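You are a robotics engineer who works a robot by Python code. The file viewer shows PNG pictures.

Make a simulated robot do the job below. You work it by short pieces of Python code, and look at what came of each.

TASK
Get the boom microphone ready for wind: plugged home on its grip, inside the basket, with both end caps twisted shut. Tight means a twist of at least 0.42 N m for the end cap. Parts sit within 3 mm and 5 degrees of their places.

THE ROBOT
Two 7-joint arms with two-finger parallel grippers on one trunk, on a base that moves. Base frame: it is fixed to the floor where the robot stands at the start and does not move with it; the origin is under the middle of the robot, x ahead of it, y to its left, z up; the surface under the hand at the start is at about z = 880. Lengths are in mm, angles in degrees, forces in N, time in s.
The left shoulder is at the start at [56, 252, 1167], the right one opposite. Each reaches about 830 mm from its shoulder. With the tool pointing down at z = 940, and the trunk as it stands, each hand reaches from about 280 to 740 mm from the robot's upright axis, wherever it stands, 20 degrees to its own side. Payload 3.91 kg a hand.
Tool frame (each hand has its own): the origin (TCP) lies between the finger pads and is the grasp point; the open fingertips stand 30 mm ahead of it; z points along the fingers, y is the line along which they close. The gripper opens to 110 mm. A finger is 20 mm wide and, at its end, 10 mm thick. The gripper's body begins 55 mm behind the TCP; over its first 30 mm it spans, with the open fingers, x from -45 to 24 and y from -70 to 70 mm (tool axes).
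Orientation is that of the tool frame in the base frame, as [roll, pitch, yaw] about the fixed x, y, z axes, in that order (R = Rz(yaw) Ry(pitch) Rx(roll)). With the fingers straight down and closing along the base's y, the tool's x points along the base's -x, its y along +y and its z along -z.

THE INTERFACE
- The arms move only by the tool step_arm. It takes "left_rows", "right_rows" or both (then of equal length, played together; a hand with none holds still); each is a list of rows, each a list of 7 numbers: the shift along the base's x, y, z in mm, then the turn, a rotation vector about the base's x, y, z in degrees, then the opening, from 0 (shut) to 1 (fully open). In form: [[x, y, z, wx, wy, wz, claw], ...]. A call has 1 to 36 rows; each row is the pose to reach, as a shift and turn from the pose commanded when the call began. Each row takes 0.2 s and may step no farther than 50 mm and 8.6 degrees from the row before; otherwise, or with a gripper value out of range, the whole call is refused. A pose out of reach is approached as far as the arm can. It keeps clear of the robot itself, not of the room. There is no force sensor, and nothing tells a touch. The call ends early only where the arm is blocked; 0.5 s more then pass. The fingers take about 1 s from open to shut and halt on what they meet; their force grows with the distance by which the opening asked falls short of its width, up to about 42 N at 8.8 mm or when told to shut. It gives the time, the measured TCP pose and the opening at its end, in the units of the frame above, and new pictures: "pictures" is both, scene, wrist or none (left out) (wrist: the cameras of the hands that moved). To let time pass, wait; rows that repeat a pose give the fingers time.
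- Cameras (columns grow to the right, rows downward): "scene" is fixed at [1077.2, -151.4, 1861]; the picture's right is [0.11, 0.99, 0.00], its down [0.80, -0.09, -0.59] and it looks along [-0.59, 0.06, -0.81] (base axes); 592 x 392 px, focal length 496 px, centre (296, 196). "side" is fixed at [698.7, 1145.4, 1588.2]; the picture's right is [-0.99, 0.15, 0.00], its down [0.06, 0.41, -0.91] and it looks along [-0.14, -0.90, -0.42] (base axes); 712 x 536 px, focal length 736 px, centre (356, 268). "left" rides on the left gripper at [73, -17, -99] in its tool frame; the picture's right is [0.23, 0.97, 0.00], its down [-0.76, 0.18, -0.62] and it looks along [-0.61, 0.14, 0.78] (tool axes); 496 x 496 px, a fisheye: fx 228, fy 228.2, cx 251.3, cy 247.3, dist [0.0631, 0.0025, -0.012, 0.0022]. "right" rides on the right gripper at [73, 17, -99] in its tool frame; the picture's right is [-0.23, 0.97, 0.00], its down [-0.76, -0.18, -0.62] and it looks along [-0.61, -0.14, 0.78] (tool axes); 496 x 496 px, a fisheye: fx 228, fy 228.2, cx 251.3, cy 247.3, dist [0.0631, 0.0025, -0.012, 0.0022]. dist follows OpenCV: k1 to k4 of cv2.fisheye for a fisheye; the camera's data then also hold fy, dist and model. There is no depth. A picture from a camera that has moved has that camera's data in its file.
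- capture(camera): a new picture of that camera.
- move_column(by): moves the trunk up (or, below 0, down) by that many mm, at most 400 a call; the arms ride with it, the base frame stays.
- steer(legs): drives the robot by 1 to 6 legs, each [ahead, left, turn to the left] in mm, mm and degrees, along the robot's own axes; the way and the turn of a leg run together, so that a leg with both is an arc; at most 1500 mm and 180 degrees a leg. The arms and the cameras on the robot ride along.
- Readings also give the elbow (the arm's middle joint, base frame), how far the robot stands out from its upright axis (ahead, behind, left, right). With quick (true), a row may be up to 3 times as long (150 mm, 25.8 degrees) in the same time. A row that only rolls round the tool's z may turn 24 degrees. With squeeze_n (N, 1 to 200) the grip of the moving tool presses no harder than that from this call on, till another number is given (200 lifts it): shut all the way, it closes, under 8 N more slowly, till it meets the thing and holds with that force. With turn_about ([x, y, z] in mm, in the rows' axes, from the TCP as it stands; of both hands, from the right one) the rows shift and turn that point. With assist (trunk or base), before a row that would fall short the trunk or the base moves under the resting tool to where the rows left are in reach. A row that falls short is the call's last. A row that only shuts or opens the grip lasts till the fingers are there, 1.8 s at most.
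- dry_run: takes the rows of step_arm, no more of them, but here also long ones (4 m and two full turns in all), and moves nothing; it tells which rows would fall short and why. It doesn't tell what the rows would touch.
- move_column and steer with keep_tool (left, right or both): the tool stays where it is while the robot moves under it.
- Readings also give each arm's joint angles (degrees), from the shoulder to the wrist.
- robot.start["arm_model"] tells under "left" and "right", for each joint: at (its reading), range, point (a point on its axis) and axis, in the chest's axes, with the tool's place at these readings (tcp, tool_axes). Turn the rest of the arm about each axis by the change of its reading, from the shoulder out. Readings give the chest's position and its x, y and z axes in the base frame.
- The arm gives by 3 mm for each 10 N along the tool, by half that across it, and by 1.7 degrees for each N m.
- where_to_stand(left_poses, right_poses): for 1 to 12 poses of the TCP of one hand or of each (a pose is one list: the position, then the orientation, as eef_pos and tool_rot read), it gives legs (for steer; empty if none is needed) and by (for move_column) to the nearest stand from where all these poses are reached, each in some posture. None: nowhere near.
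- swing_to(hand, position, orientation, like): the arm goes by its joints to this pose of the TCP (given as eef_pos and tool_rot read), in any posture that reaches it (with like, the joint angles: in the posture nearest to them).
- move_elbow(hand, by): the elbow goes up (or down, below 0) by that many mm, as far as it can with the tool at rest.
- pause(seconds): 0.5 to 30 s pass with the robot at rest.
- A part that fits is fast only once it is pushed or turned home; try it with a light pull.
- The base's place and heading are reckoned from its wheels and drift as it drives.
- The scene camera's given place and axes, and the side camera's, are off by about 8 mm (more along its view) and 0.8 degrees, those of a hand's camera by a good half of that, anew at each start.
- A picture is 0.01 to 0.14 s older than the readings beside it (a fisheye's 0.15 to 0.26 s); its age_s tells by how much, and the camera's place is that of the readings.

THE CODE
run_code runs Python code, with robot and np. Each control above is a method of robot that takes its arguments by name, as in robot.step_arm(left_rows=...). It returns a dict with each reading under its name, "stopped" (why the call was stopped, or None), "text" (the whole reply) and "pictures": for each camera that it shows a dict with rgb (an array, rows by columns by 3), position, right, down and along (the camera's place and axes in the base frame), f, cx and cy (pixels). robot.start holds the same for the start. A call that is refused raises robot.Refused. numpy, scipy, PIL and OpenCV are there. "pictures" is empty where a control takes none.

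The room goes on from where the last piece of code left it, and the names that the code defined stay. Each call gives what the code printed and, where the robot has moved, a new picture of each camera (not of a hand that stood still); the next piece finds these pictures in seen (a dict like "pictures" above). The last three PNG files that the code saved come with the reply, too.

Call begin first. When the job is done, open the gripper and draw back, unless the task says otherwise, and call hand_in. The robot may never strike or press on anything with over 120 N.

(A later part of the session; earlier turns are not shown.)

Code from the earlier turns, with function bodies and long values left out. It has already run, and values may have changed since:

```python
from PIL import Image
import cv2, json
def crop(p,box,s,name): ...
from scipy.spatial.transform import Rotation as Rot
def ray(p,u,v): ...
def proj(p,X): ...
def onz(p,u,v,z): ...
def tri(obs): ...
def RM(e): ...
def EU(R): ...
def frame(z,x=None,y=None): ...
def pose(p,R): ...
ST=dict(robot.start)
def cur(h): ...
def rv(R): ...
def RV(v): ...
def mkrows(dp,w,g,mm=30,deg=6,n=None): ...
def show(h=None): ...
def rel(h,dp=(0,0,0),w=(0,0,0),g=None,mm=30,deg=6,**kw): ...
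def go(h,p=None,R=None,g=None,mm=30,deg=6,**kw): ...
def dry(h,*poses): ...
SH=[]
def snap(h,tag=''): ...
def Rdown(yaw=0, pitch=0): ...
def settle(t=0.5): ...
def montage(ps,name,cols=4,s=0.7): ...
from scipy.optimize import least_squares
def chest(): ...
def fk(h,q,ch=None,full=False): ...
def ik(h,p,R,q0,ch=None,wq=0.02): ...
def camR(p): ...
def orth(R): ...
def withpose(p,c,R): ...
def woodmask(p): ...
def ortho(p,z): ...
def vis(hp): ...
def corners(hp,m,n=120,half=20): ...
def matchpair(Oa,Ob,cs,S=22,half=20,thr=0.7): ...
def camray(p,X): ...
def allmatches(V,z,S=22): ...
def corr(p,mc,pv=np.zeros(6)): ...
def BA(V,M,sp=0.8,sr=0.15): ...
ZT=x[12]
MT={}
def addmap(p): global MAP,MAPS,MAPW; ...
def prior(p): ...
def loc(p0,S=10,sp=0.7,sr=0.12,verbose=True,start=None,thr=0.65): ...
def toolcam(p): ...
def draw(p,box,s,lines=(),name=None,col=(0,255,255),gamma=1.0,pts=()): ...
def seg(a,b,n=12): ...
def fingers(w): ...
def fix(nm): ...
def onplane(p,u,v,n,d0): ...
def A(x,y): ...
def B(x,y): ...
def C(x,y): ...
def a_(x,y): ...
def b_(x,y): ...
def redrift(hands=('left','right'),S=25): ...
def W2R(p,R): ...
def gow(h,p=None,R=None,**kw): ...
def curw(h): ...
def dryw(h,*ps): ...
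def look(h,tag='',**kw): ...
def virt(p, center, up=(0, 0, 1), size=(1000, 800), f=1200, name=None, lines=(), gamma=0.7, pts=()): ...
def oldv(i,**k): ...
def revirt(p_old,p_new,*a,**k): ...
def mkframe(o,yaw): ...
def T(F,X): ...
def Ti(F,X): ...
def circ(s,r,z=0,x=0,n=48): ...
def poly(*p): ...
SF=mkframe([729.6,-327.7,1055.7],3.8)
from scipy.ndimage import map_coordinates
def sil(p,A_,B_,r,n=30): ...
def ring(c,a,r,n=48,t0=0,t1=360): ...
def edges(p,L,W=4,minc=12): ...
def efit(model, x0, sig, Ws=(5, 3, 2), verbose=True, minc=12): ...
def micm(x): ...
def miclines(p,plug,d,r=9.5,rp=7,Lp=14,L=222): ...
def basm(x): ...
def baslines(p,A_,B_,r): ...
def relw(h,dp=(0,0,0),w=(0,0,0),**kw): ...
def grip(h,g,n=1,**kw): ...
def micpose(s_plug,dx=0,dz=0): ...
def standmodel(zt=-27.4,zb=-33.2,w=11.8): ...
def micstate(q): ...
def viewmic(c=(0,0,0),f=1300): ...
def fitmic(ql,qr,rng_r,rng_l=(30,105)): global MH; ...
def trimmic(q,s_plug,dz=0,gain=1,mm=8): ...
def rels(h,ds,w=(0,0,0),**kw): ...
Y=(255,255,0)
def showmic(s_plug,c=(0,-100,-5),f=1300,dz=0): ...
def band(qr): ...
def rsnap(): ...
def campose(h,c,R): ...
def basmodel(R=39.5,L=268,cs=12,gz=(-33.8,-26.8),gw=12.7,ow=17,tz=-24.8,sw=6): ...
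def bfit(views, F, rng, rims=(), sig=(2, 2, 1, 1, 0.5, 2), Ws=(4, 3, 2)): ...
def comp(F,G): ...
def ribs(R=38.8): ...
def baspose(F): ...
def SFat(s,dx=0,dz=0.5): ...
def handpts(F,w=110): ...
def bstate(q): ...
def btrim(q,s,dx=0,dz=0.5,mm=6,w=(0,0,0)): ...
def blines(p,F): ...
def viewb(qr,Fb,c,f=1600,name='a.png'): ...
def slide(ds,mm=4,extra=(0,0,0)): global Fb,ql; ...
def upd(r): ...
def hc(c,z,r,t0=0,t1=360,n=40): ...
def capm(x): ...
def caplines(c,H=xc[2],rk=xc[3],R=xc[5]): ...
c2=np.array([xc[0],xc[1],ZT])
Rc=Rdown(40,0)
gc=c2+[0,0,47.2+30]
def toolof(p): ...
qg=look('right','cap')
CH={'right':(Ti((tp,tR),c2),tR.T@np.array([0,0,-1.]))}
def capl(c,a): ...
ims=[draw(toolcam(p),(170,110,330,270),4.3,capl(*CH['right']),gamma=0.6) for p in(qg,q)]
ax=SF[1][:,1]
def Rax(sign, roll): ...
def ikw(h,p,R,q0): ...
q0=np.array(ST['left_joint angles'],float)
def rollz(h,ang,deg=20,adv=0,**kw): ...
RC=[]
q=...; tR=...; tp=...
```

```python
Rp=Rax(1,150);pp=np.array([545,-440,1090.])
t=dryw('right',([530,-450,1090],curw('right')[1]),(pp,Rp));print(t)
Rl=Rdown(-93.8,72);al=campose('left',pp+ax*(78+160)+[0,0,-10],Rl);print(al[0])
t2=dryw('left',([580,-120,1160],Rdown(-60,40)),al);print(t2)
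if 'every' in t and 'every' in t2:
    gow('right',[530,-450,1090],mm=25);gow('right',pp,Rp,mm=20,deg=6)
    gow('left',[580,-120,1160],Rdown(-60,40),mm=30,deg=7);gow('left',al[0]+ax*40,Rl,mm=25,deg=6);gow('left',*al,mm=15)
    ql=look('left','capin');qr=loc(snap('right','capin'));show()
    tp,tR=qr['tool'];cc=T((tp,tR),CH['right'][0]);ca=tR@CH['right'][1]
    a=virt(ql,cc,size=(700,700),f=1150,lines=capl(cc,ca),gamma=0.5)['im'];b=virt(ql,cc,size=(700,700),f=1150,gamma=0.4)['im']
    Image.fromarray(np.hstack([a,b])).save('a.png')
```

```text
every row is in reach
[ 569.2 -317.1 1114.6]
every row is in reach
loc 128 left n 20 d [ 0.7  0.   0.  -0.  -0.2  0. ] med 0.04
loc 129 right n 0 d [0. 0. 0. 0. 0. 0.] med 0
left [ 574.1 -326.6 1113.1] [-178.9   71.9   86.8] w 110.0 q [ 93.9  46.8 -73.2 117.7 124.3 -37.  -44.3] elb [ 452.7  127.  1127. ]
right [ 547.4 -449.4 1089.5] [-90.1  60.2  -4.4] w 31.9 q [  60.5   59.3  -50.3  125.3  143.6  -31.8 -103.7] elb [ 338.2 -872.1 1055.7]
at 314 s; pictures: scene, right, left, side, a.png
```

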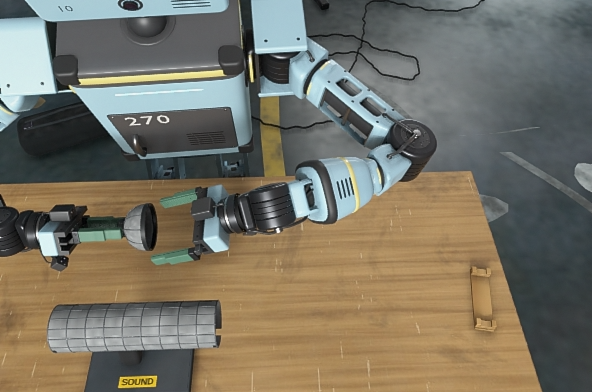

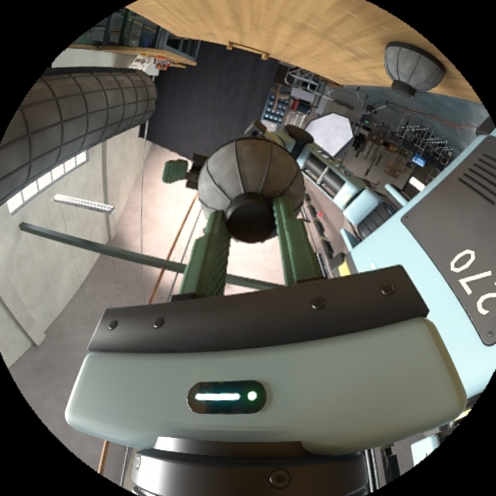

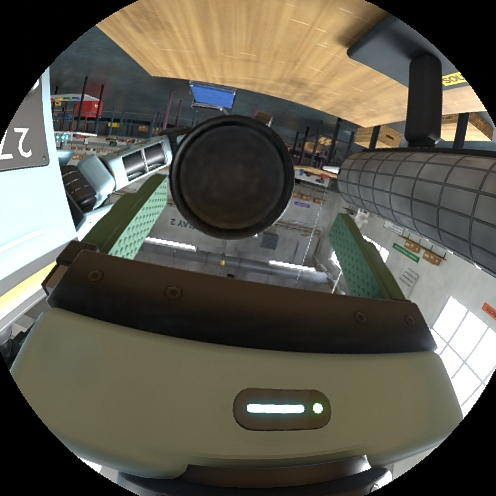

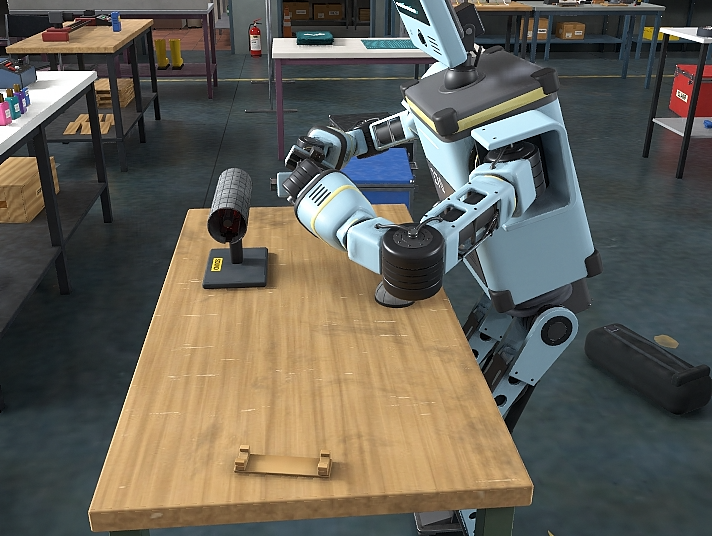

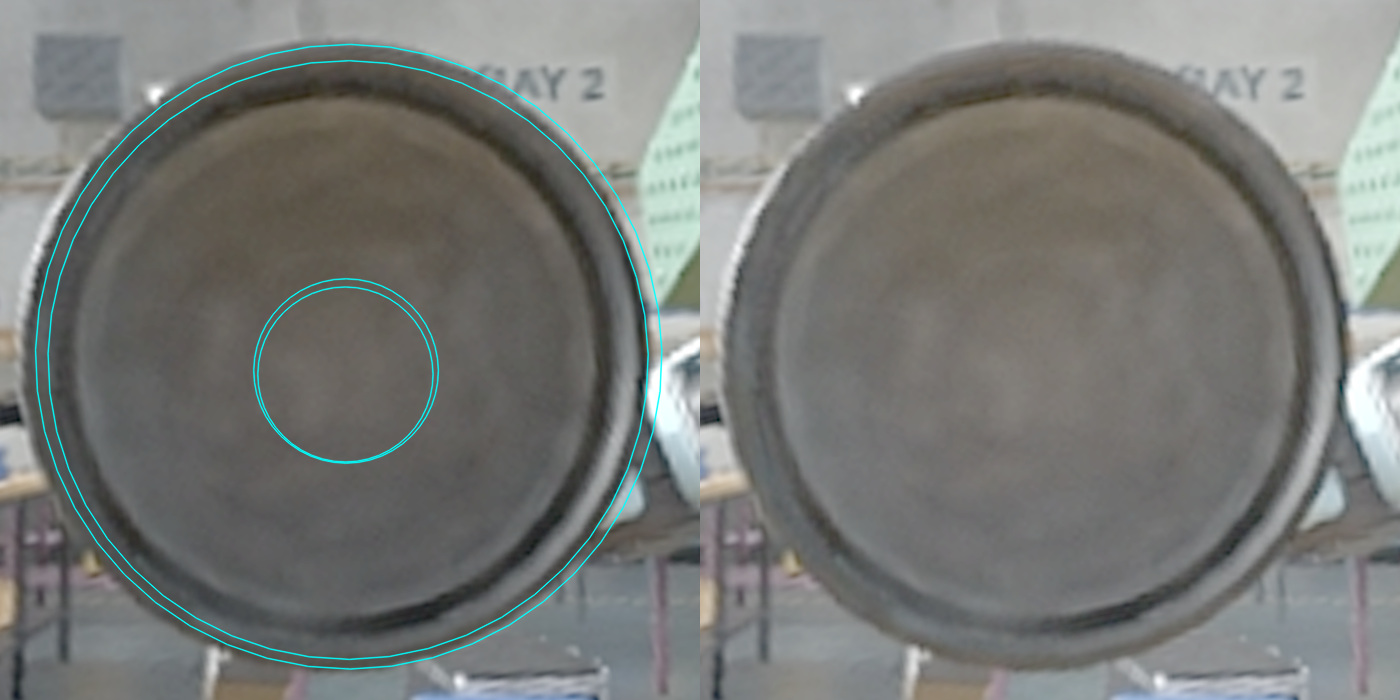

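```python
def cappose(h,s,roll,dx=0,dz=0):
    sg=1 if h=='right' else -1
    R=Rax(sg,roll);R=Rot.align_vectors([sg*ax],[R@CH[h][1]])[0].as_matrix()@R
    return T(SF,[dx,s,dz])-R@CH[h][0],R
print(np.round(CH['right'][1],4).tolist())
rs=[([545,-640,1085],Rax(1,150)),cappose('right',-240,130),cappose('right',-205,130)]
t=dryw('right',*rs);print(t)
if 'every' in t:
    gow('right',*rs[0],mm=30);gow('right',*rs[1],mm=25);gow('right',*rs[2],mm=10);show('right')
ls=[([590,-400,1120],Rdown(-50,60)),([632,-478,1080],Rdown(-14,58))]
print(dryw('left',*ls));print(Ti(SF,handpts(ls[1])).max(0),Ti(SF,handpts(ls[1])).min(0))
```

```text
[-0.0048, -0.0064, 1.0]
every row is in reach
right [ 711.4 -622.7 1053.8] [-90.5  40.1  -4.7] w 31.9 q [  59.5   36.7  -15.4   71.4  128.   -85.8 -124.9] elb [ 394.1 -789.9  998.3]
every row is in reach
[-45.7 -72.5 107.5] [-237.1 -229.7  -13.9]
at 319 s; pictures: scene, right, side
```

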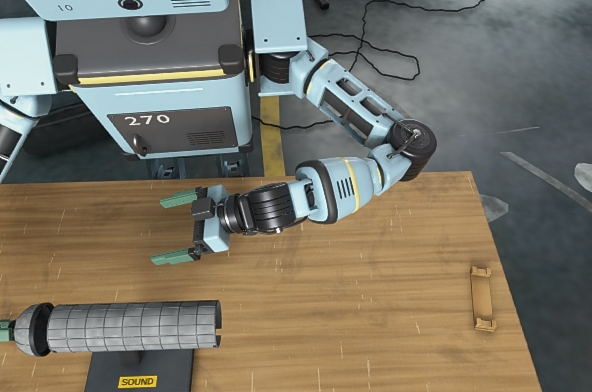

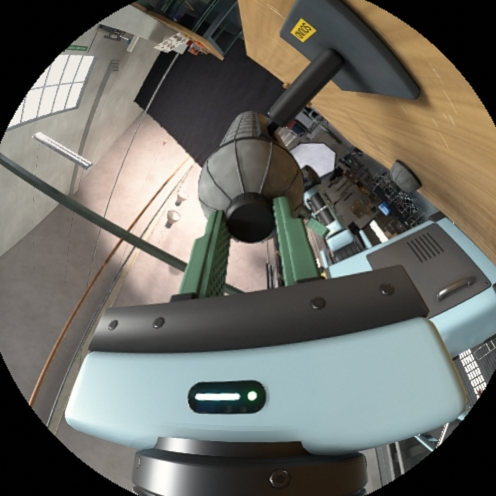

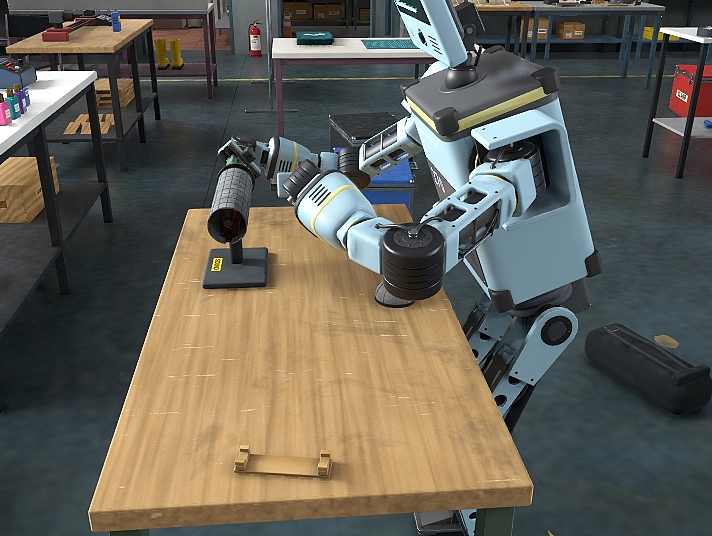

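```python
r=upd(robot.move_elbow(hand='right',by=70));show('right')
ls=[([580,-400,1120],Rdown(-50,60)),([615,-490,1080],Rdown(-14,58))]
t=dryw('left',*ls);print(t)
if 'every' in t:
    gow('left',*ls[0],mm=25,deg=6);gow('left',*ls[1],mm=20,deg=6)
ql=look('left','rear');qr=loc(snap('right','rear'));show()
def capstate(q,h):
    tp,tR=q['tool'];cc=T((tp,tR),CH[h][0]);ca=tR@CH[h][1];print('cap',Ti(SF,cc),'dir',np.round(np.degrees(ca@SF[1])[[0,2]],2).tolist());return cc,ca
cc,ca=capstate(qr,'right')
BS=(T(SF,[0,-186,0]),SF[1].copy())
virt(ql,T(SF,[0,-190,0]),size=(1400,700),f=1400,lines=blines(ql,BS)[:2]+blines(ql,BS)[-2:]+[(l,Y) for l in capl(cc,ca)],gamma=0.6,name='a.png');
```

```text
right [ 712.1 -621.  1055.7] [-90.4  40.1  -4.6] w 31.9 q [  72.5   51.2  -50.2   71.5  155.5  -74.2 -139.6] elb [ 392.7 -845.2 1064.4]
every row is in reach
loc 130 left n 6 d [ 0.8  0.7 -0.1  0.1 -0.1  0.1] med 0.09
loc 131 right n 8 d [ 0.4  0.8  0.8  0.1  0.1 -0.1] med 0.04
left [ 616.8 -498.2 1079.3] [-180.    58.4  165.3] w 110.0 q [104.7  -5.5 -87.5 103.9  26.2 -96.6  88.9] elb [ 535.7 -159.3 1153. ]
right [ 712.1 -622.9 1054.2] [-90.4  40.1  -4.7] w 31.9 q [  72.5   51.3  -50.    71.7  155.4  -74.1 -139.4] elb [ 389.6 -843.8 1065.2]
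cap [   0.2 -205.1   -1.1] dir [0.2, 0.23]
at 325 s; pictures: scene, left, side, a.png
```

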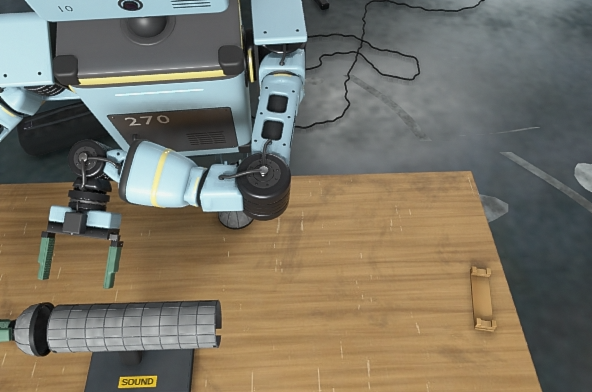

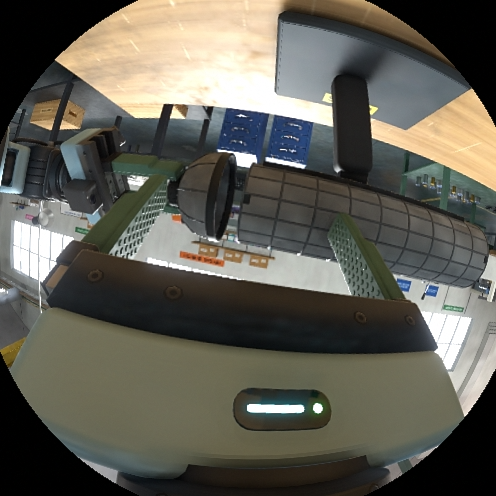

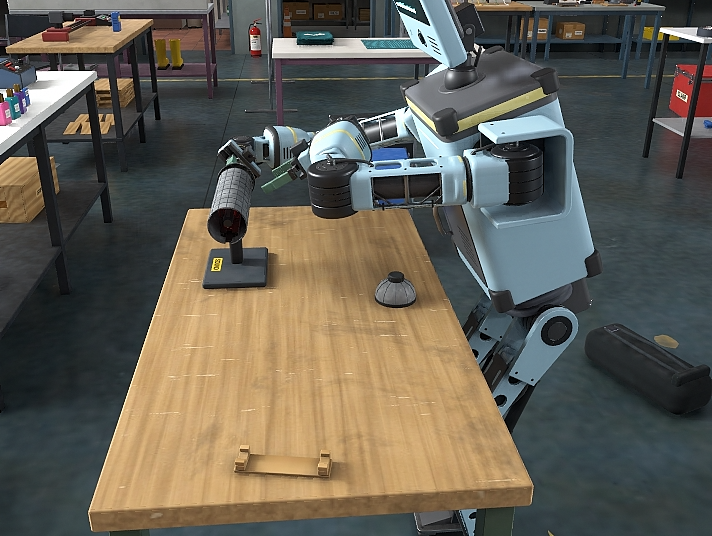

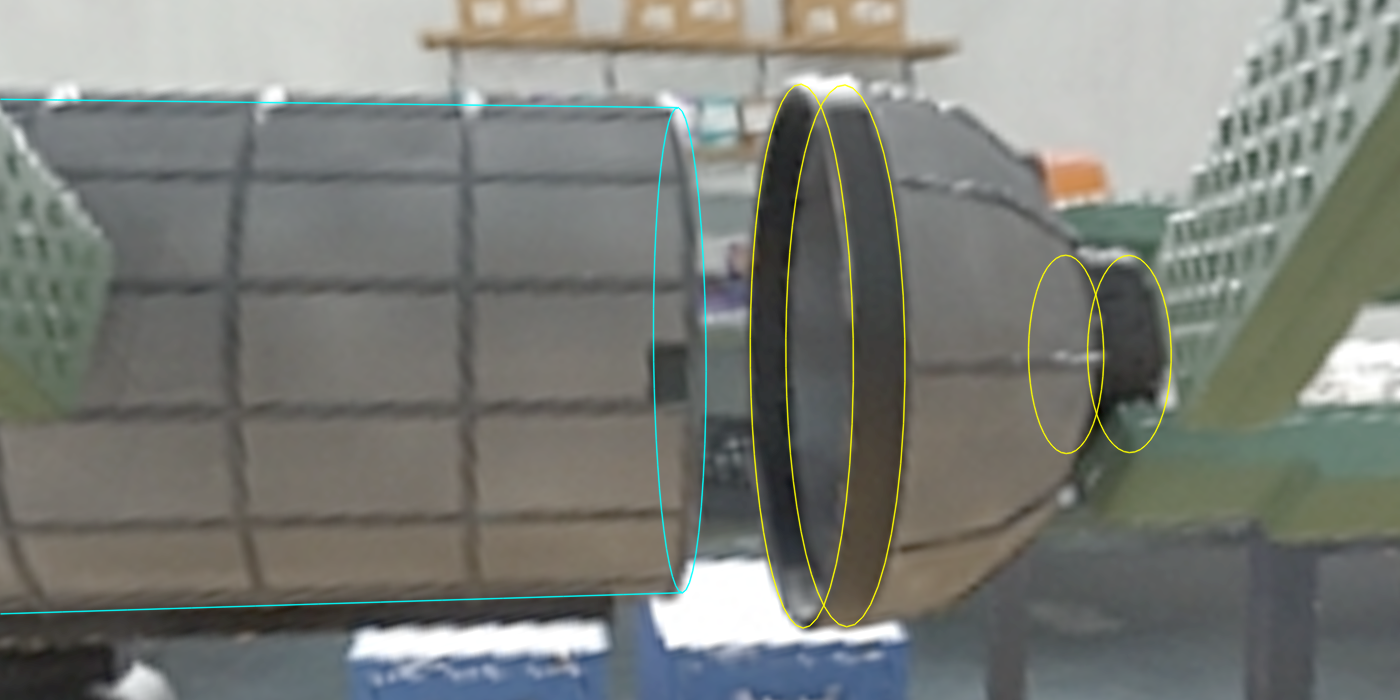

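```python
rels('right',[0,0,1.1],[-0.2,0,0.2])
Rh=Rdown(86.2,-20);ph=T(SF,[-0.3,-88,12])
ls=[([600,-400,1150],Rdown(-14,40)),([640,-380,1190],Rdown(30,0)),(ph+[0,0,85],Rh),(ph,Rh)]
t=dryw('left',*ls);print(t)
if 'every' in t:
    for a in ls[:3]: gow('left',*a,mm=25,deg=6)
    ql=look('left','rear');tp,tR=ql['tool'];print(tp-ph,rv(tR@Rh.T));qr=loc(snap('right','rear'));cc,ca=capstate(qr,'right');show()
    virt(ql,T(SF,[0,-170,0]),up=(-1,0,0),size=(1400,700),f=1300,lines=blines(ql,BS)[:2]+blines(ql,BS)[-2:]+[(l,Y) for l in capl(cc,ca)],gamma=0.7,name='a.png');
```

```text
every row is in reach
loc 132 left n 128 d [ 0.5  1.5 -0.3  0.1 -0.3 -0.1] med 0.06
[-2.3  1.4 85.2] [-0.  -0.3 -0.4]
loc 133 right n 6 d [ 0.3  0.6  0.7  0.1  0.  -0.1] med 0.05
cap [   0.1 -205.3    0.1] dir [-0.32, 0.14]
left [ 723.5 -427.  1153.1] [-179.9  -20.1  -94.6] w 110.0 q [123.6  -1.1 -83.3  52.  108.5 -86.9 141.4] elb [ 534.  -134.5 1259.4]
right [ 712.1 -622.2 1055.6] [-90.6  40.   -4.3] w 31.9 q [  72.8   51.1  -48.6   71.9  154.4  -74.8 -138.4] elb [ 389.7 -845.3 1061. ]
at 332 s; pictures: scene, left, side, a.png
```

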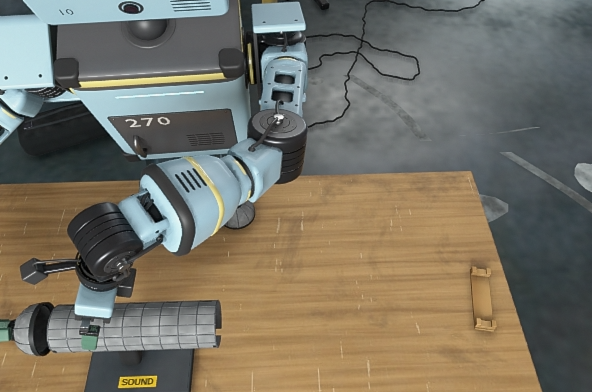

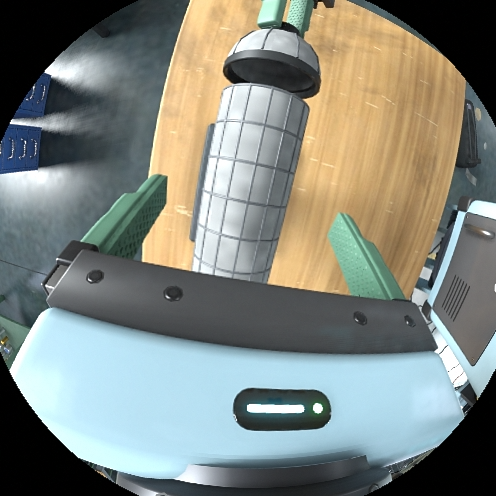

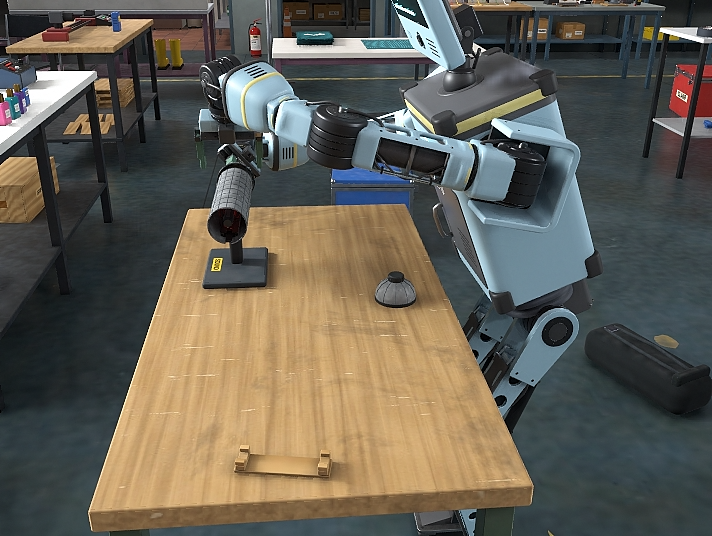

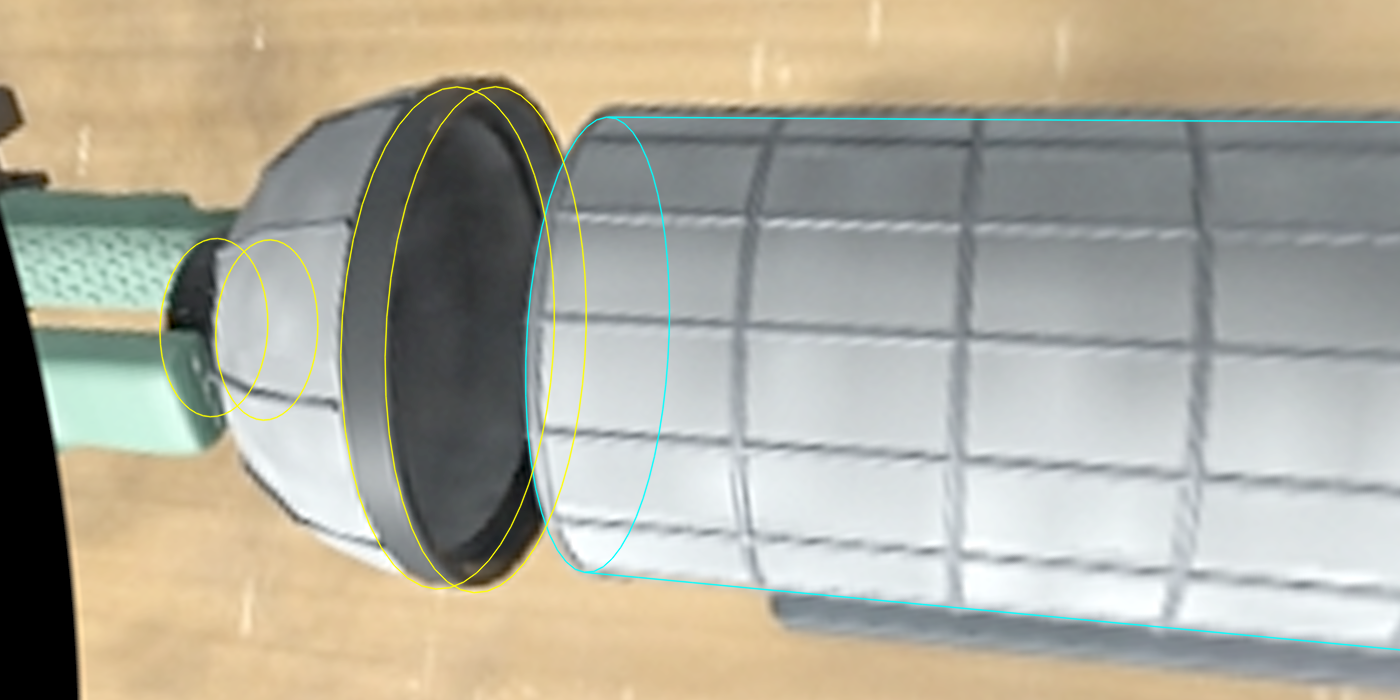

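```python
ph=T(SF,[-1.0,-88,12])
relw('left',ph+[0,0,30]-tp,rv(Rh@tR.T),mm=15)
ql=look('left','rear');tp,tR=ql['tool'];print(tp-ph,rv(tR@Rh.T))
relw('left',ph-tp,rv(Rh@tR.T),mm=8)
ql=look('left','rear');tp,tR=ql['tool'];print(tp-ph,rv(tR@Rh.T))
e=(ph-tp)@SF[1];rels('left',[e[0],0,0],g=0.8)
print(grip('left',0.0,5,squeeze_n=35))
ql=look('left','rear');tp,tR=ql['tool'];print(Ti(SF,tp),rv(tR@Rh.T))
rels('left',[0,-1.5,0],mm=0.75)
ql=look('left','rear');tp,tR=ql['tool'];print(Ti(SF,tp),rv(tR@Rh.T));qr=loc(snap('right','rear'));cc,ca=capstate(qr,'right')
BS=(T(SF,[-1.0,-186,0]),SF[1].copy())
virt(ql,T(SF,[0,-170,0]),up=(-1,0,0),size=(1400,700),f=800,lines=blines(ql,BS)[:2]+blines(ql,BS)[-2:]+[(l,Y) for l in capl(cc,ca)],gamma=0.7,name='a.png');
```

```text
loc 134 left n 100 d [ 0.7  1.5 -0.1  0.1 -0.2 -0.1] med 0.05
[ 1.1  0.7 29.3] [0.1 0.1 0.1]
loc 135 left n 92 d [ 0.5  1.4 -0.2  0.1 -0.2 -0.1] med 0.06
[ 0.1 -0.1  1.1] [0.1 0.1 0.1]
78.7
loc 136 left n 96 d [ 1.   1.5  0.2  0.1 -0.3 -0.1] med 0.06
[ -0.6 -88.1  13.3] [ 0.  -0.1  0.1]
loc 137 left n 94 d [ 0.5  1.4  0.7  0.1 -0.2 -0.1] med 0.06
[ -0.3 -88.3  13.3] [0.1 0.2 0.1]
loc 138 right n 6 d [ 0.3  0.5  0.6  0.1  0.  -0.1] med 0.04
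cap [   0.  -205.     0.1] dir [-0.3, 0.16]
at 340 s; pictures: scene, left, side, a.png
```

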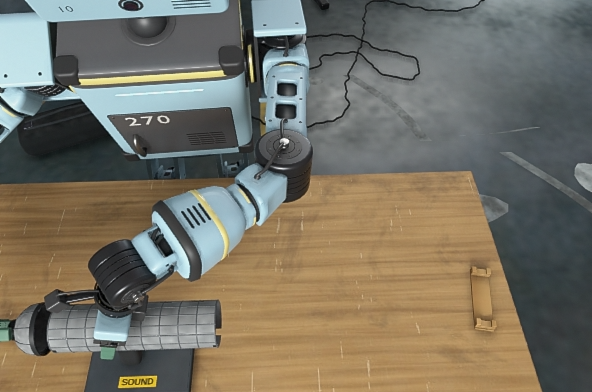

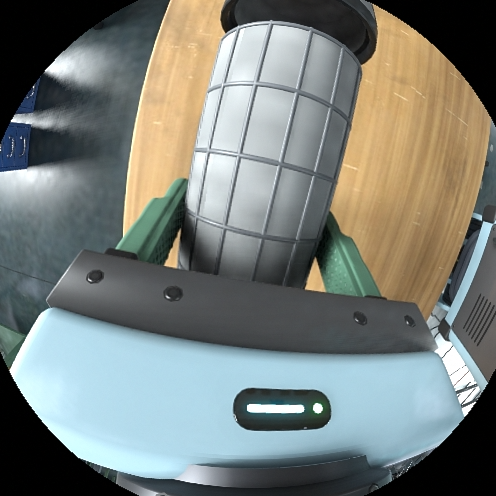

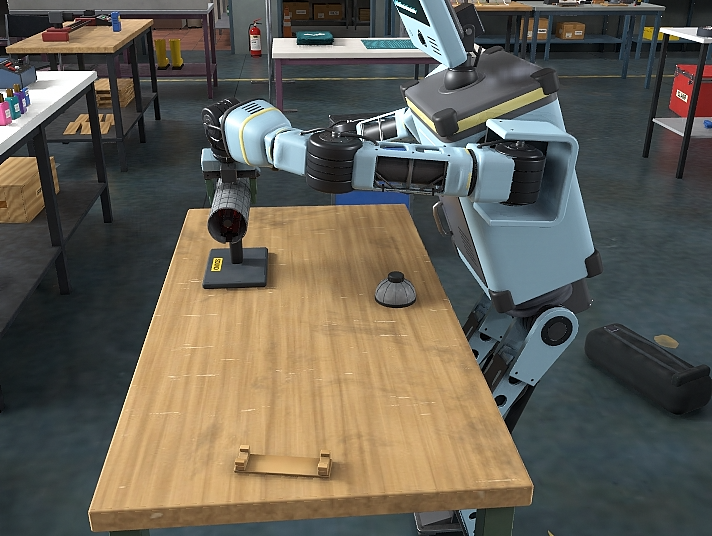

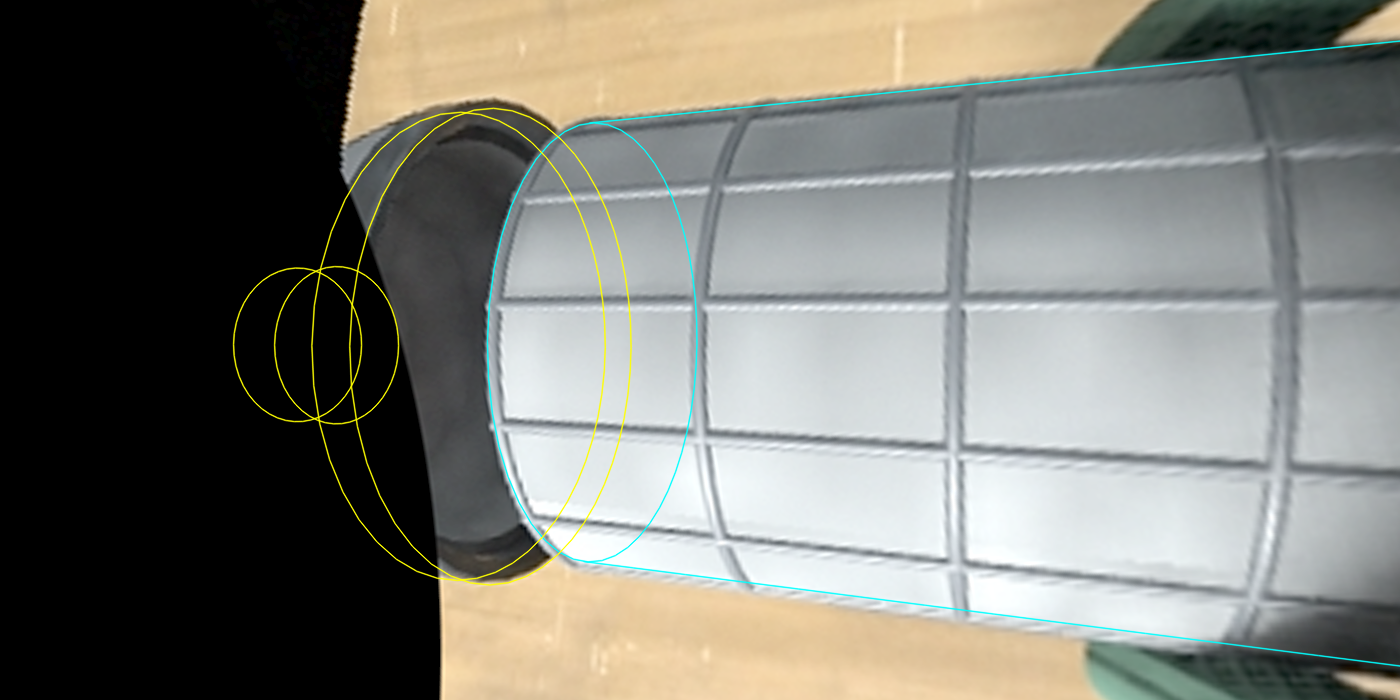

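```python
qL0=ql
def lsnap():
    p=snap('left');return withpose(p,qL0['position'],camR(qL0))
def rimprof(p,sg=-1,s0=-200,s1=-165,R=43.5):
    # where the dark band's front edge crosses the top of the basket, along the axis
    s=np.arange(s0,s1,0.1);out=[]
    for ang in(-35,-20,-8,10,25):
        t=np.radians(ang);uv=proj(p,T(SF,np.stack([np.full(len(s),-1+R*np.sin(t)),s,np.full(len(s),R*np.cos(t))],1)))
        v=map_coordinates(p['rgb'].mean(2),[uv[:,1],uv[:,0]],order=1);g=v[20:]-v[:-20];i=np.argmax(g);out.append(round(float(s[i+10]),1))
    return out
rollz('right',-22,deg=6)
rcmd=-205.;ims=[]
for ds in(10,6,3,2,2,2,2):
    r=rels('right',[0,ds,0],mm=1.5);rcmd+=ds;settle()
    qr=loc(snap('right','rear'),verbose=False);tp,tR=qr['tool'];cc=Ti(SF,T((tp,tR),CH['right'][0]));pl_=lsnap()
    print(rcmd,cc,qr['n'],rimprof(pl_))
    ims.append(virt(pl_,T(SF,[0,-175,20]),up=(-1,0,0),size=(330,600),f=700,gamma=0.7)['im'])
    if rcmd-cc[1]>3 or r['stopped']: break
Image.fromarray(np.hstack(ims[-4:])).save('a.png');show('right')
```

```text
-195.0 [  -0.4 -194.6   -0.2] 19 [-179.6, -181.6, -182.9, -182.9, -182.5]
-189.0 [  -0.3 -188.3   -0.4] 15 [-179.6, -181.6, -182.1, -182.9, -182.5]
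-186.0 [  -1.  -186.6   -0.3] 17 [-180.1, -181.5, -181.9, -195.3, -194.9]
-184.0 [  -0.5 -183.6   -0.6] 15 [-179.4, -181.1, -180.4, -194.5, -193.0]
-182.0 [  -0.4 -181.4   -0.4] 15 [-175.7, -178.5, -177.8, -195.3, -193.1]
-180.0 [  -0.1 -179.9   -0.1] 15 [-172.5, -175.4, -175.8, -195.8, -194.9]
-178.0 [   0.5 -178.5   -0.2] 16 [-172.5, -174.9, -174.8, -195.3, -194.9]
right [ 715.1 -595.6 1055.5] [-90.5  18.   -4.2] w 31.7 q [  62.    39.7  -25.2   73.8  134.1  -78.9 -149.2] elb [ 394.5 -801.3 1011.2]
at 351 s; pictures: scene, right, side, a.png
```

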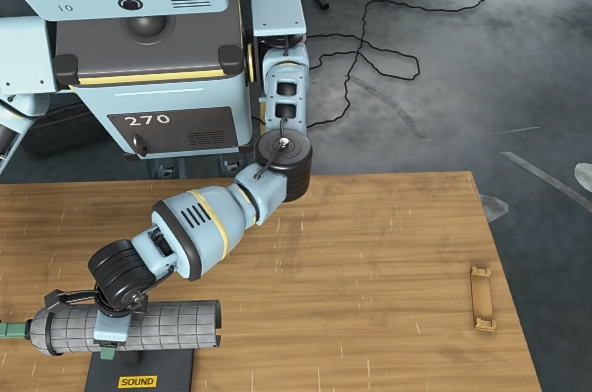

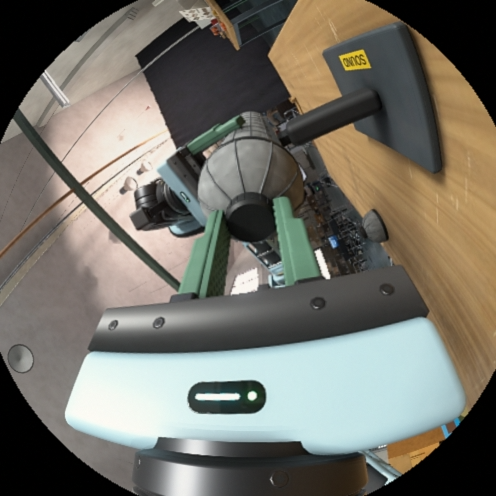

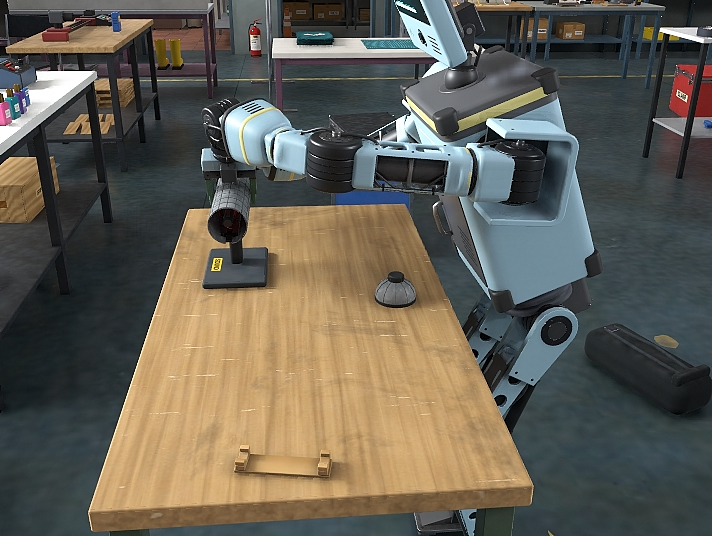

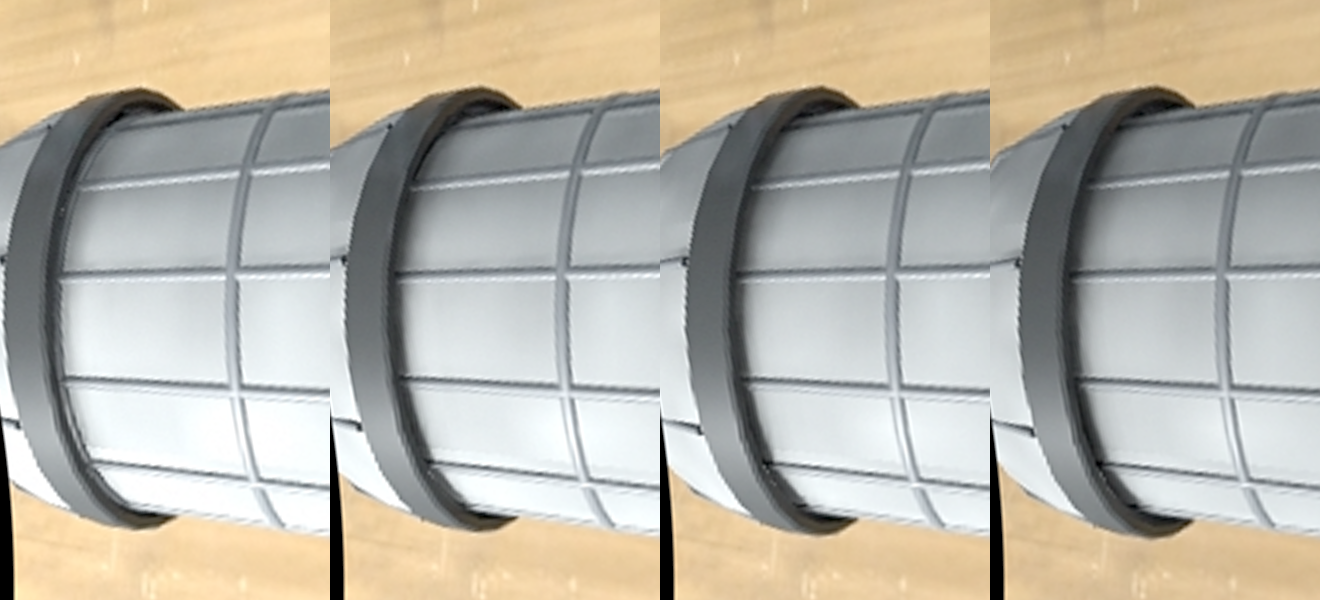

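```python
def bandpos(p,sg=1,s0=-200,s1=-162,R=43.5,angs=(-30,-12,5,18,32),x0=-1):
    s=np.arange(s0,s1,0.1);out=[]
    for ang in angs:
        t=np.radians(ang);uv=proj(p,T(SF,np.stack([np.full(len(s),x0+R*np.sin(t)),s,np.full(len(s),R*np.cos(t))],1)))
        v=map_coordinates(p['rgb'].mean(2),[uv[:,1],uv[:,0]],order=1)
        i=np.argmin(np.convolve(v,np.ones(60)/60,'same')[40:-40])+40;lo=np.median(v[i-30:i+30])
        side=v[i:] if sg>0 else v[:i+1][::-1]
        th=(lo+np.percentile(side,90))/2;j=np.argmax(side>th)
        out.append(round(float(s[i+sg*j]),1))
    return out
print(bandpos(pl_))
def rstate(h='right'):
    q=loc(snap(h,'cap'),verbose=False);tp,tR=q['tool'];return q,Ti(SF,T((tp,tR),CH[h][0]))
for ds in(1.5,1.5):
    r=rels('right',[0,ds,0],mm=1.0);rcmd+=ds;settle()
    qr,cc=rstate();pl_=lsnap();print(rcmd,cc,qr['n'],bandpos(pl_))
ql=loc(SH[-1]);print(Ti(SF,ql['tool'][0]))
```

```text
[-172.8, -173.2, -174.1, -194.1, -194.4]
-176.5 [   0.2 -178.2   -0.3] 18 [-172.8, -173.1, -174.2, -194.1, -194.4]
-175.0 [   0.3 -177.5   -0.6] 14 [-172.7, -173.0, -174.2, -194.1, -194.4]
loc 156 left n 91 d [ 0.4  1.7  0.3  0.1 -0.2 -0. ] med 0.06
[ -0.  -87.7  13.4]
at 353 s; pictures: scene, side
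```

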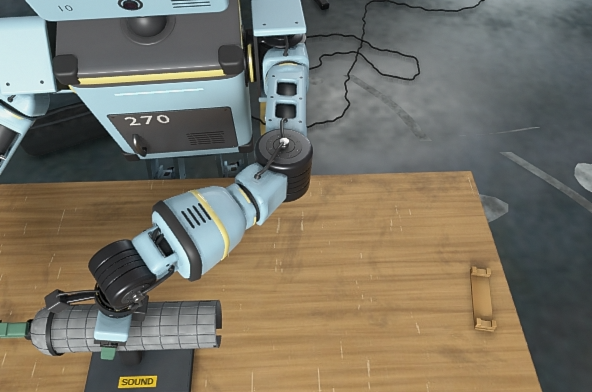

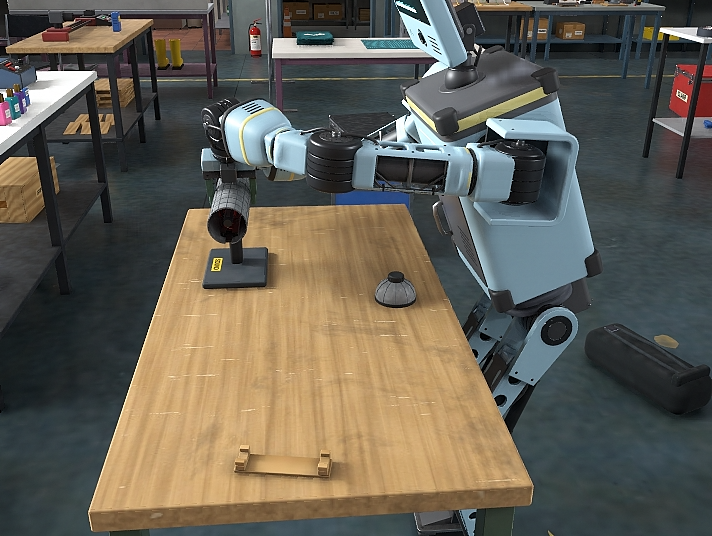

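```python
def ribphase(p,h):
    c,a=CH[h];tcq=toolcam(p);th=np.arange(-60,60,0.25)+(np.degrees(np.arctan2(MT[h][0][1],MT[h][0][0])));t=np.radians(th);acc=0
    for z,r in((22,38.5),(27,36),(32,32.5),(37,28.5)):
        X=c-a*z+r*np.stack([np.cos(t),np.sin(t),0*t],1);uv=proj(tcq,X)
        v=np.log(map_coordinates(p['rgb'].mean(2),[uv[:,1],uv[:,0]],order=1)+5)
        acc=acc+np.maximum(cv2.GaussianBlur(v[None].astype(np.float32),(0,0),16)[0]-v,0)**2
    ph=np.degrees(np.angle((acc*np.exp(1j*10*t)).sum()))/10
    return round(float(ph),1)
def rollof(R,sg=1):
    M_=Rax(sg,0).T@R;return np.degrees(np.arctan2(M_[1,0]-M_[0,1],M_[0,0]+M_[1,1]))
def wrap(a): return (a+180)%360-180
TW={'cmd':0.,'r0':rollof(qr['tool'][1]),'ph0':ribphase(qr,'right')};print(TW)
def twist(h,ang,adv=0,deg=4):
    global qr,pl_
    sg=1 if h=='right' else -1
    r=relw(h,sg*ax*adv,sg*ax*ang,deg=deg);TW['cmd']+=ang;settle()
    q,cc=rstate(h);lag=wrap(TW['cmd']-(rollof(q['tool'][1],sg)-TW['r0']));lag2=wrap(TW['cmd']-(rollof(curw(h)[1],sg)-TW['r0']))
    slip=(ribphase(q,h)-TW['ph0']+18)%36-18
    extra=''
    if h=='right': pl_=lsnap();extra=bandpos(pl_,angs=(-30,-12,5))
    print('cmd',TW['cmd'],'lag',round(lag,2),round(lag2,2),'slip',round(slip,1),'cap',cc,'n',q['n'],extra,'q7',ST[h+'_joint angles'][6],'w',ST[h+'_gripper_width'])
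    TW['q']=q;return lag,slip,r
for a in(10,10,15,15,15,15):
    lag,slip,r=twist('right',a)
    if abs(slip)>2 or lag>1.2 or r['stopped']: break
virt(pl_,T(SF,[0,-175,20]),up=(-1,0,0),size=(500,600),f=700,gamma=0.7,name='a.png');
```

```text
{'cmd': 0.0, 'r0': np.float64(108.16598762957223), 'ph0': -1.8}
cmd 10.0 lag 0.43 0.47 slip -0.2 cap [  -0.2 -177.1   -0.5] n 6 [-172.6, -173.0, -174.1] q7 -140.1 w 31.6
cmd 20.0 lag 0.28 0.37 slip -0.3 cap [   0.2 -177.5   -0. ] n 4 [-172.5, -172.8, -173.9] q7 -131.1 w 31.6
cmd 35.0 lag 0.3 0.27 slip -0.6 cap [  -1.3 -178.3   -0.7] n 1 [-172.5, -172.8, -173.7] q7 -117.0 w 31.6
cmd 50.0 lag 0.91 0.97 slip -0.8 cap [  -0.8 -177.7    0.4] n 0 [-172.2, -172.6, -173.5] q7 -104.2 w 31.6
cmd 65.0 lag 1.32 1.26 slip -2.7 cap [  -1.1 -177.4   -0.1] n 0 [-172.4, -172.4, -173.5] q7 -90.8 w 31.9
at 361 s; pictures: scene, right, side, a.png
```

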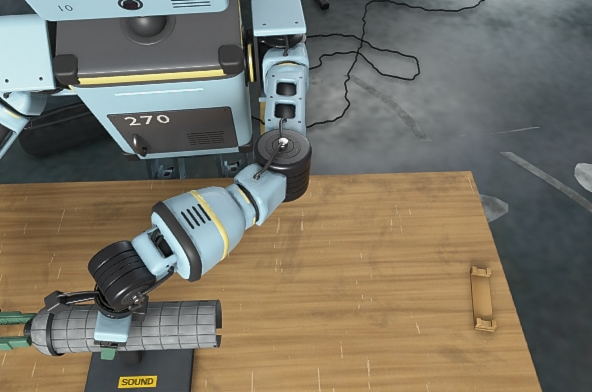

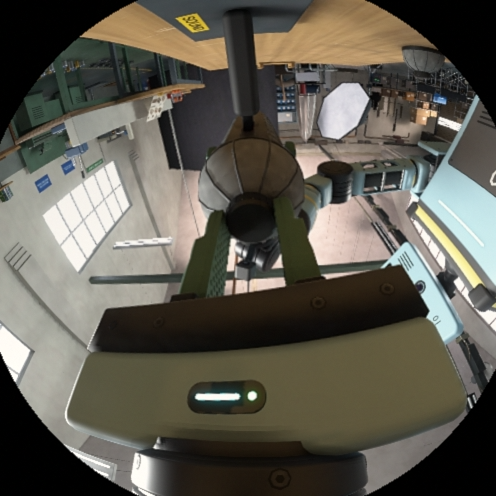

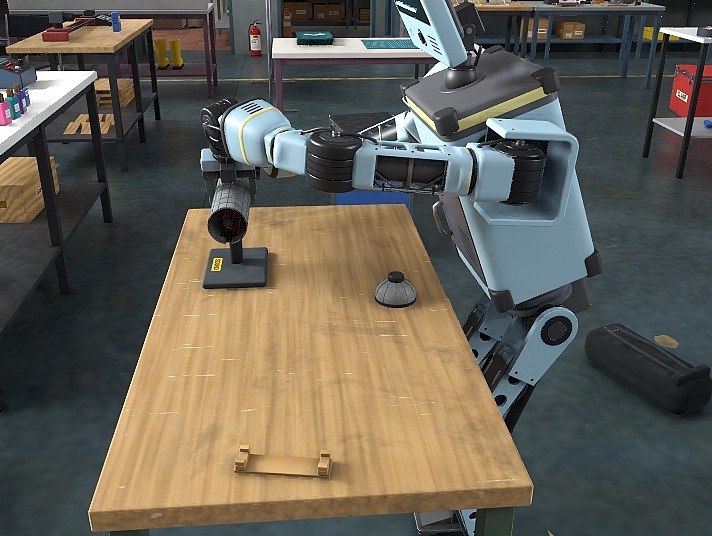

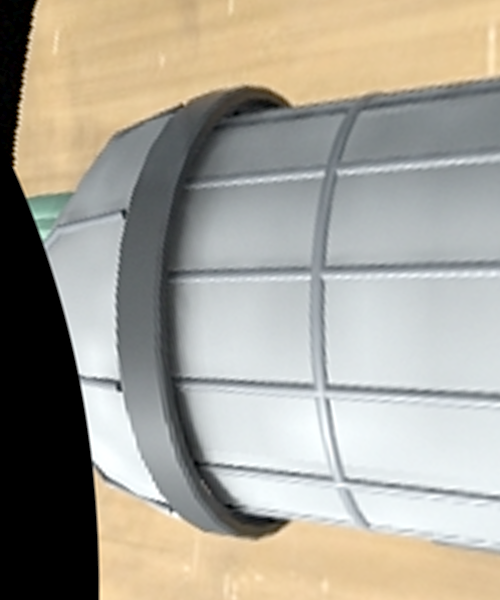

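```python
def capang(p,s,r=43.2,x0=-1):
    th=np.arange(-50,50,0.1);t=np.radians(th);acc=0
    for ds in(0,-0.7,-1.4,-2.1):
        uv=proj(p,T(SF,np.stack([x0+r*np.sin(t),np.full(len(t),s+ds),r*np.cos(t)],1)))
        v=np.log(map_coordinates(p['rgb'].mean(2),[uv[:,1],uv[:,0]],order=1)+5)
        acc=acc+np.maximum(cv2.GaussianBlur(v[None].astype(np.float32),(0,0),40)[0]-v,0)**2
    return round(float(np.degrees(np.angle((acc*np.exp(1j*10*t)).sum()))/10),1)
print('cap angle',capang(pl_,-189.5))
for a in(5,5,5):
    lag,slip,r=twist('right',a);print('cap angle',capang(pl_,-189.5))
    if r['stopped'] or lag>2.2: break
```

```text
cap angle -12.2
cmd 70.0 lag 1.09 1.06 slip -7.6 cap [  -1.4 -177.7    0.4] n 0 [-172.3, -172.4, -173.5] q7 -84.6 w 32.4
cap angle -12.1
cmd 75.0 lag 0.93 0.87 slip -12.9 cap [  -1.5 -178.    -0.5] n 0 [-172.3, -172.2, -173.4] q7 -79.7 w 32.2
cap angle -12.0
cmd 80.0 lag 1.26 1.27 slip -17.6 cap [   0.3 -177.2    0.8] n 0 [-172.3, -172.3, -173.5] q7 -75.4 w 32.2
cap angle -12.0
at 364 s; pictures: scene, right, side
```

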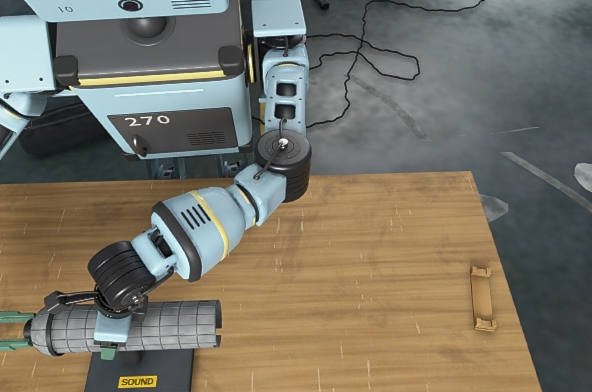

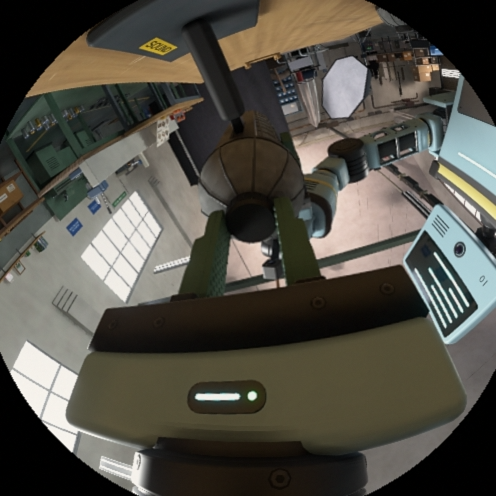

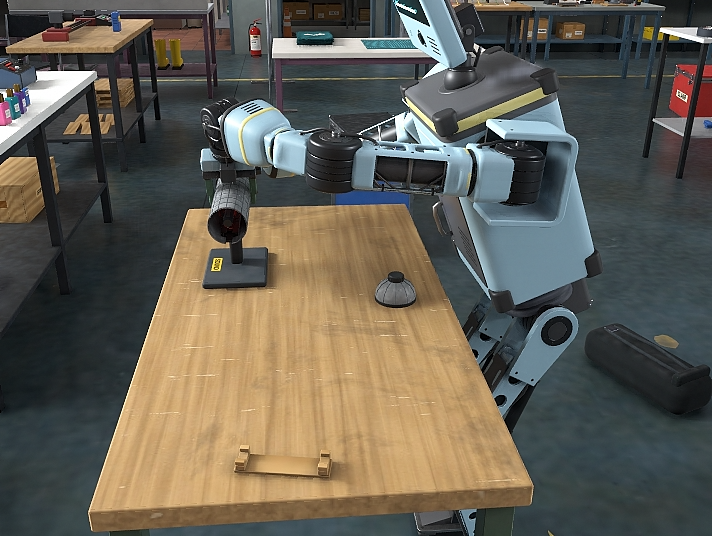

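```python
def rays_cam(p,uv):
    tcq=withpose(p,np.zeros(3),np.eye(3));return np.array([ray(tcq,u,v)[1] for u,v in uv])
def relrot(pa,pb,mask=None,guess=None):
    # rotation of the tool between two pictures, from the far background; in tool axes
    h=pa['cam'];ga,gb_=[cv2.cvtColor(p['rgb'],cv2.COLOR_RGB2GRAY) for p in(pa,pb)]
    m=np.zeros(ga.shape,np.uint8);cv2.circle(m,(251,247),235,255,-1);m[245:]=0;m[100:,120:380]=0
    pa_=prior(pa);uu,vv=np.meshgrid(np.arange(0,496,8),np.arange(0,248,8))
    for u,v in zip(uu.ravel(),vv.ravel()):
        o,d=ray(pa_,u,v)
        if d[2]<-0.05:
            X=o+d*(ZT-o[2])/d[2]
            if 200<X[0]<1000 and -900<X[1]<450: m[max(0,v-8):v+9,max(0,u-8):u+9]=0
    c=cv2.goodFeaturesToTrack(ga,300,0.02,5,mask=m);c2_,st,_=cv2.calcOpticalFlowPyrLK(ga,gb_,c,None,winSize=(13,13),maxLevel=2)
    ok=st[:,0]>0;da=rays_cam(pa,c[ok,0]);db=rays_cam(pa,c2_[ok,0])
    s=least_squares(lambda w:((db@RV(w).T-da)*228).ravel(),np.zeros(3),loss='cauchy',f_scale=0.15)
    return MT[h][1]@s.x,int(ok.sum()),round(float(np.median(np.abs(s.fun))),2)
rels('right',[0,-2.2,0],mm=1);rcmd-=2.2
lag,slip,r=twist('right',4,deg=2);print('cap angle',capang(pl_,-189.5))
pa=snap('right');w0=ST['right_gripper_width']
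print(grip('right',0.42,3));settle();pb=snap('right');pl_=lsnap()
w,n,md_=relrot(pa,pb);print(np.round(w,3).tolist(),n,md_,'torque',round(w[2]/1.7,2));print('cap angle',capang(pl_,-189.5),bandpos(pl_,angs=(-30,-12,5)))
print(wrap(TW['cmd']-(rollof(curw('right')[1],1)-TW['r0'])),rstate()[1])
```

```text
cmd 84.0 lag 1.43 1.47 slip 14.8 cap [  -0.4 -178.2   -0. ] n 1 [-172.4, -172.6, -173.6] q7 -71.6 w 32.2
cap angle -11.6
46.2
[-0.065, -0.342, 1.08] 172 0.1 torque 0.64
cap angle -12.3 [-172.3, -172.3, -173.6]
0.27016741732586524 [  -2.3 -177.6    0.6]
at 368 s; pictures: scene, right, side
```

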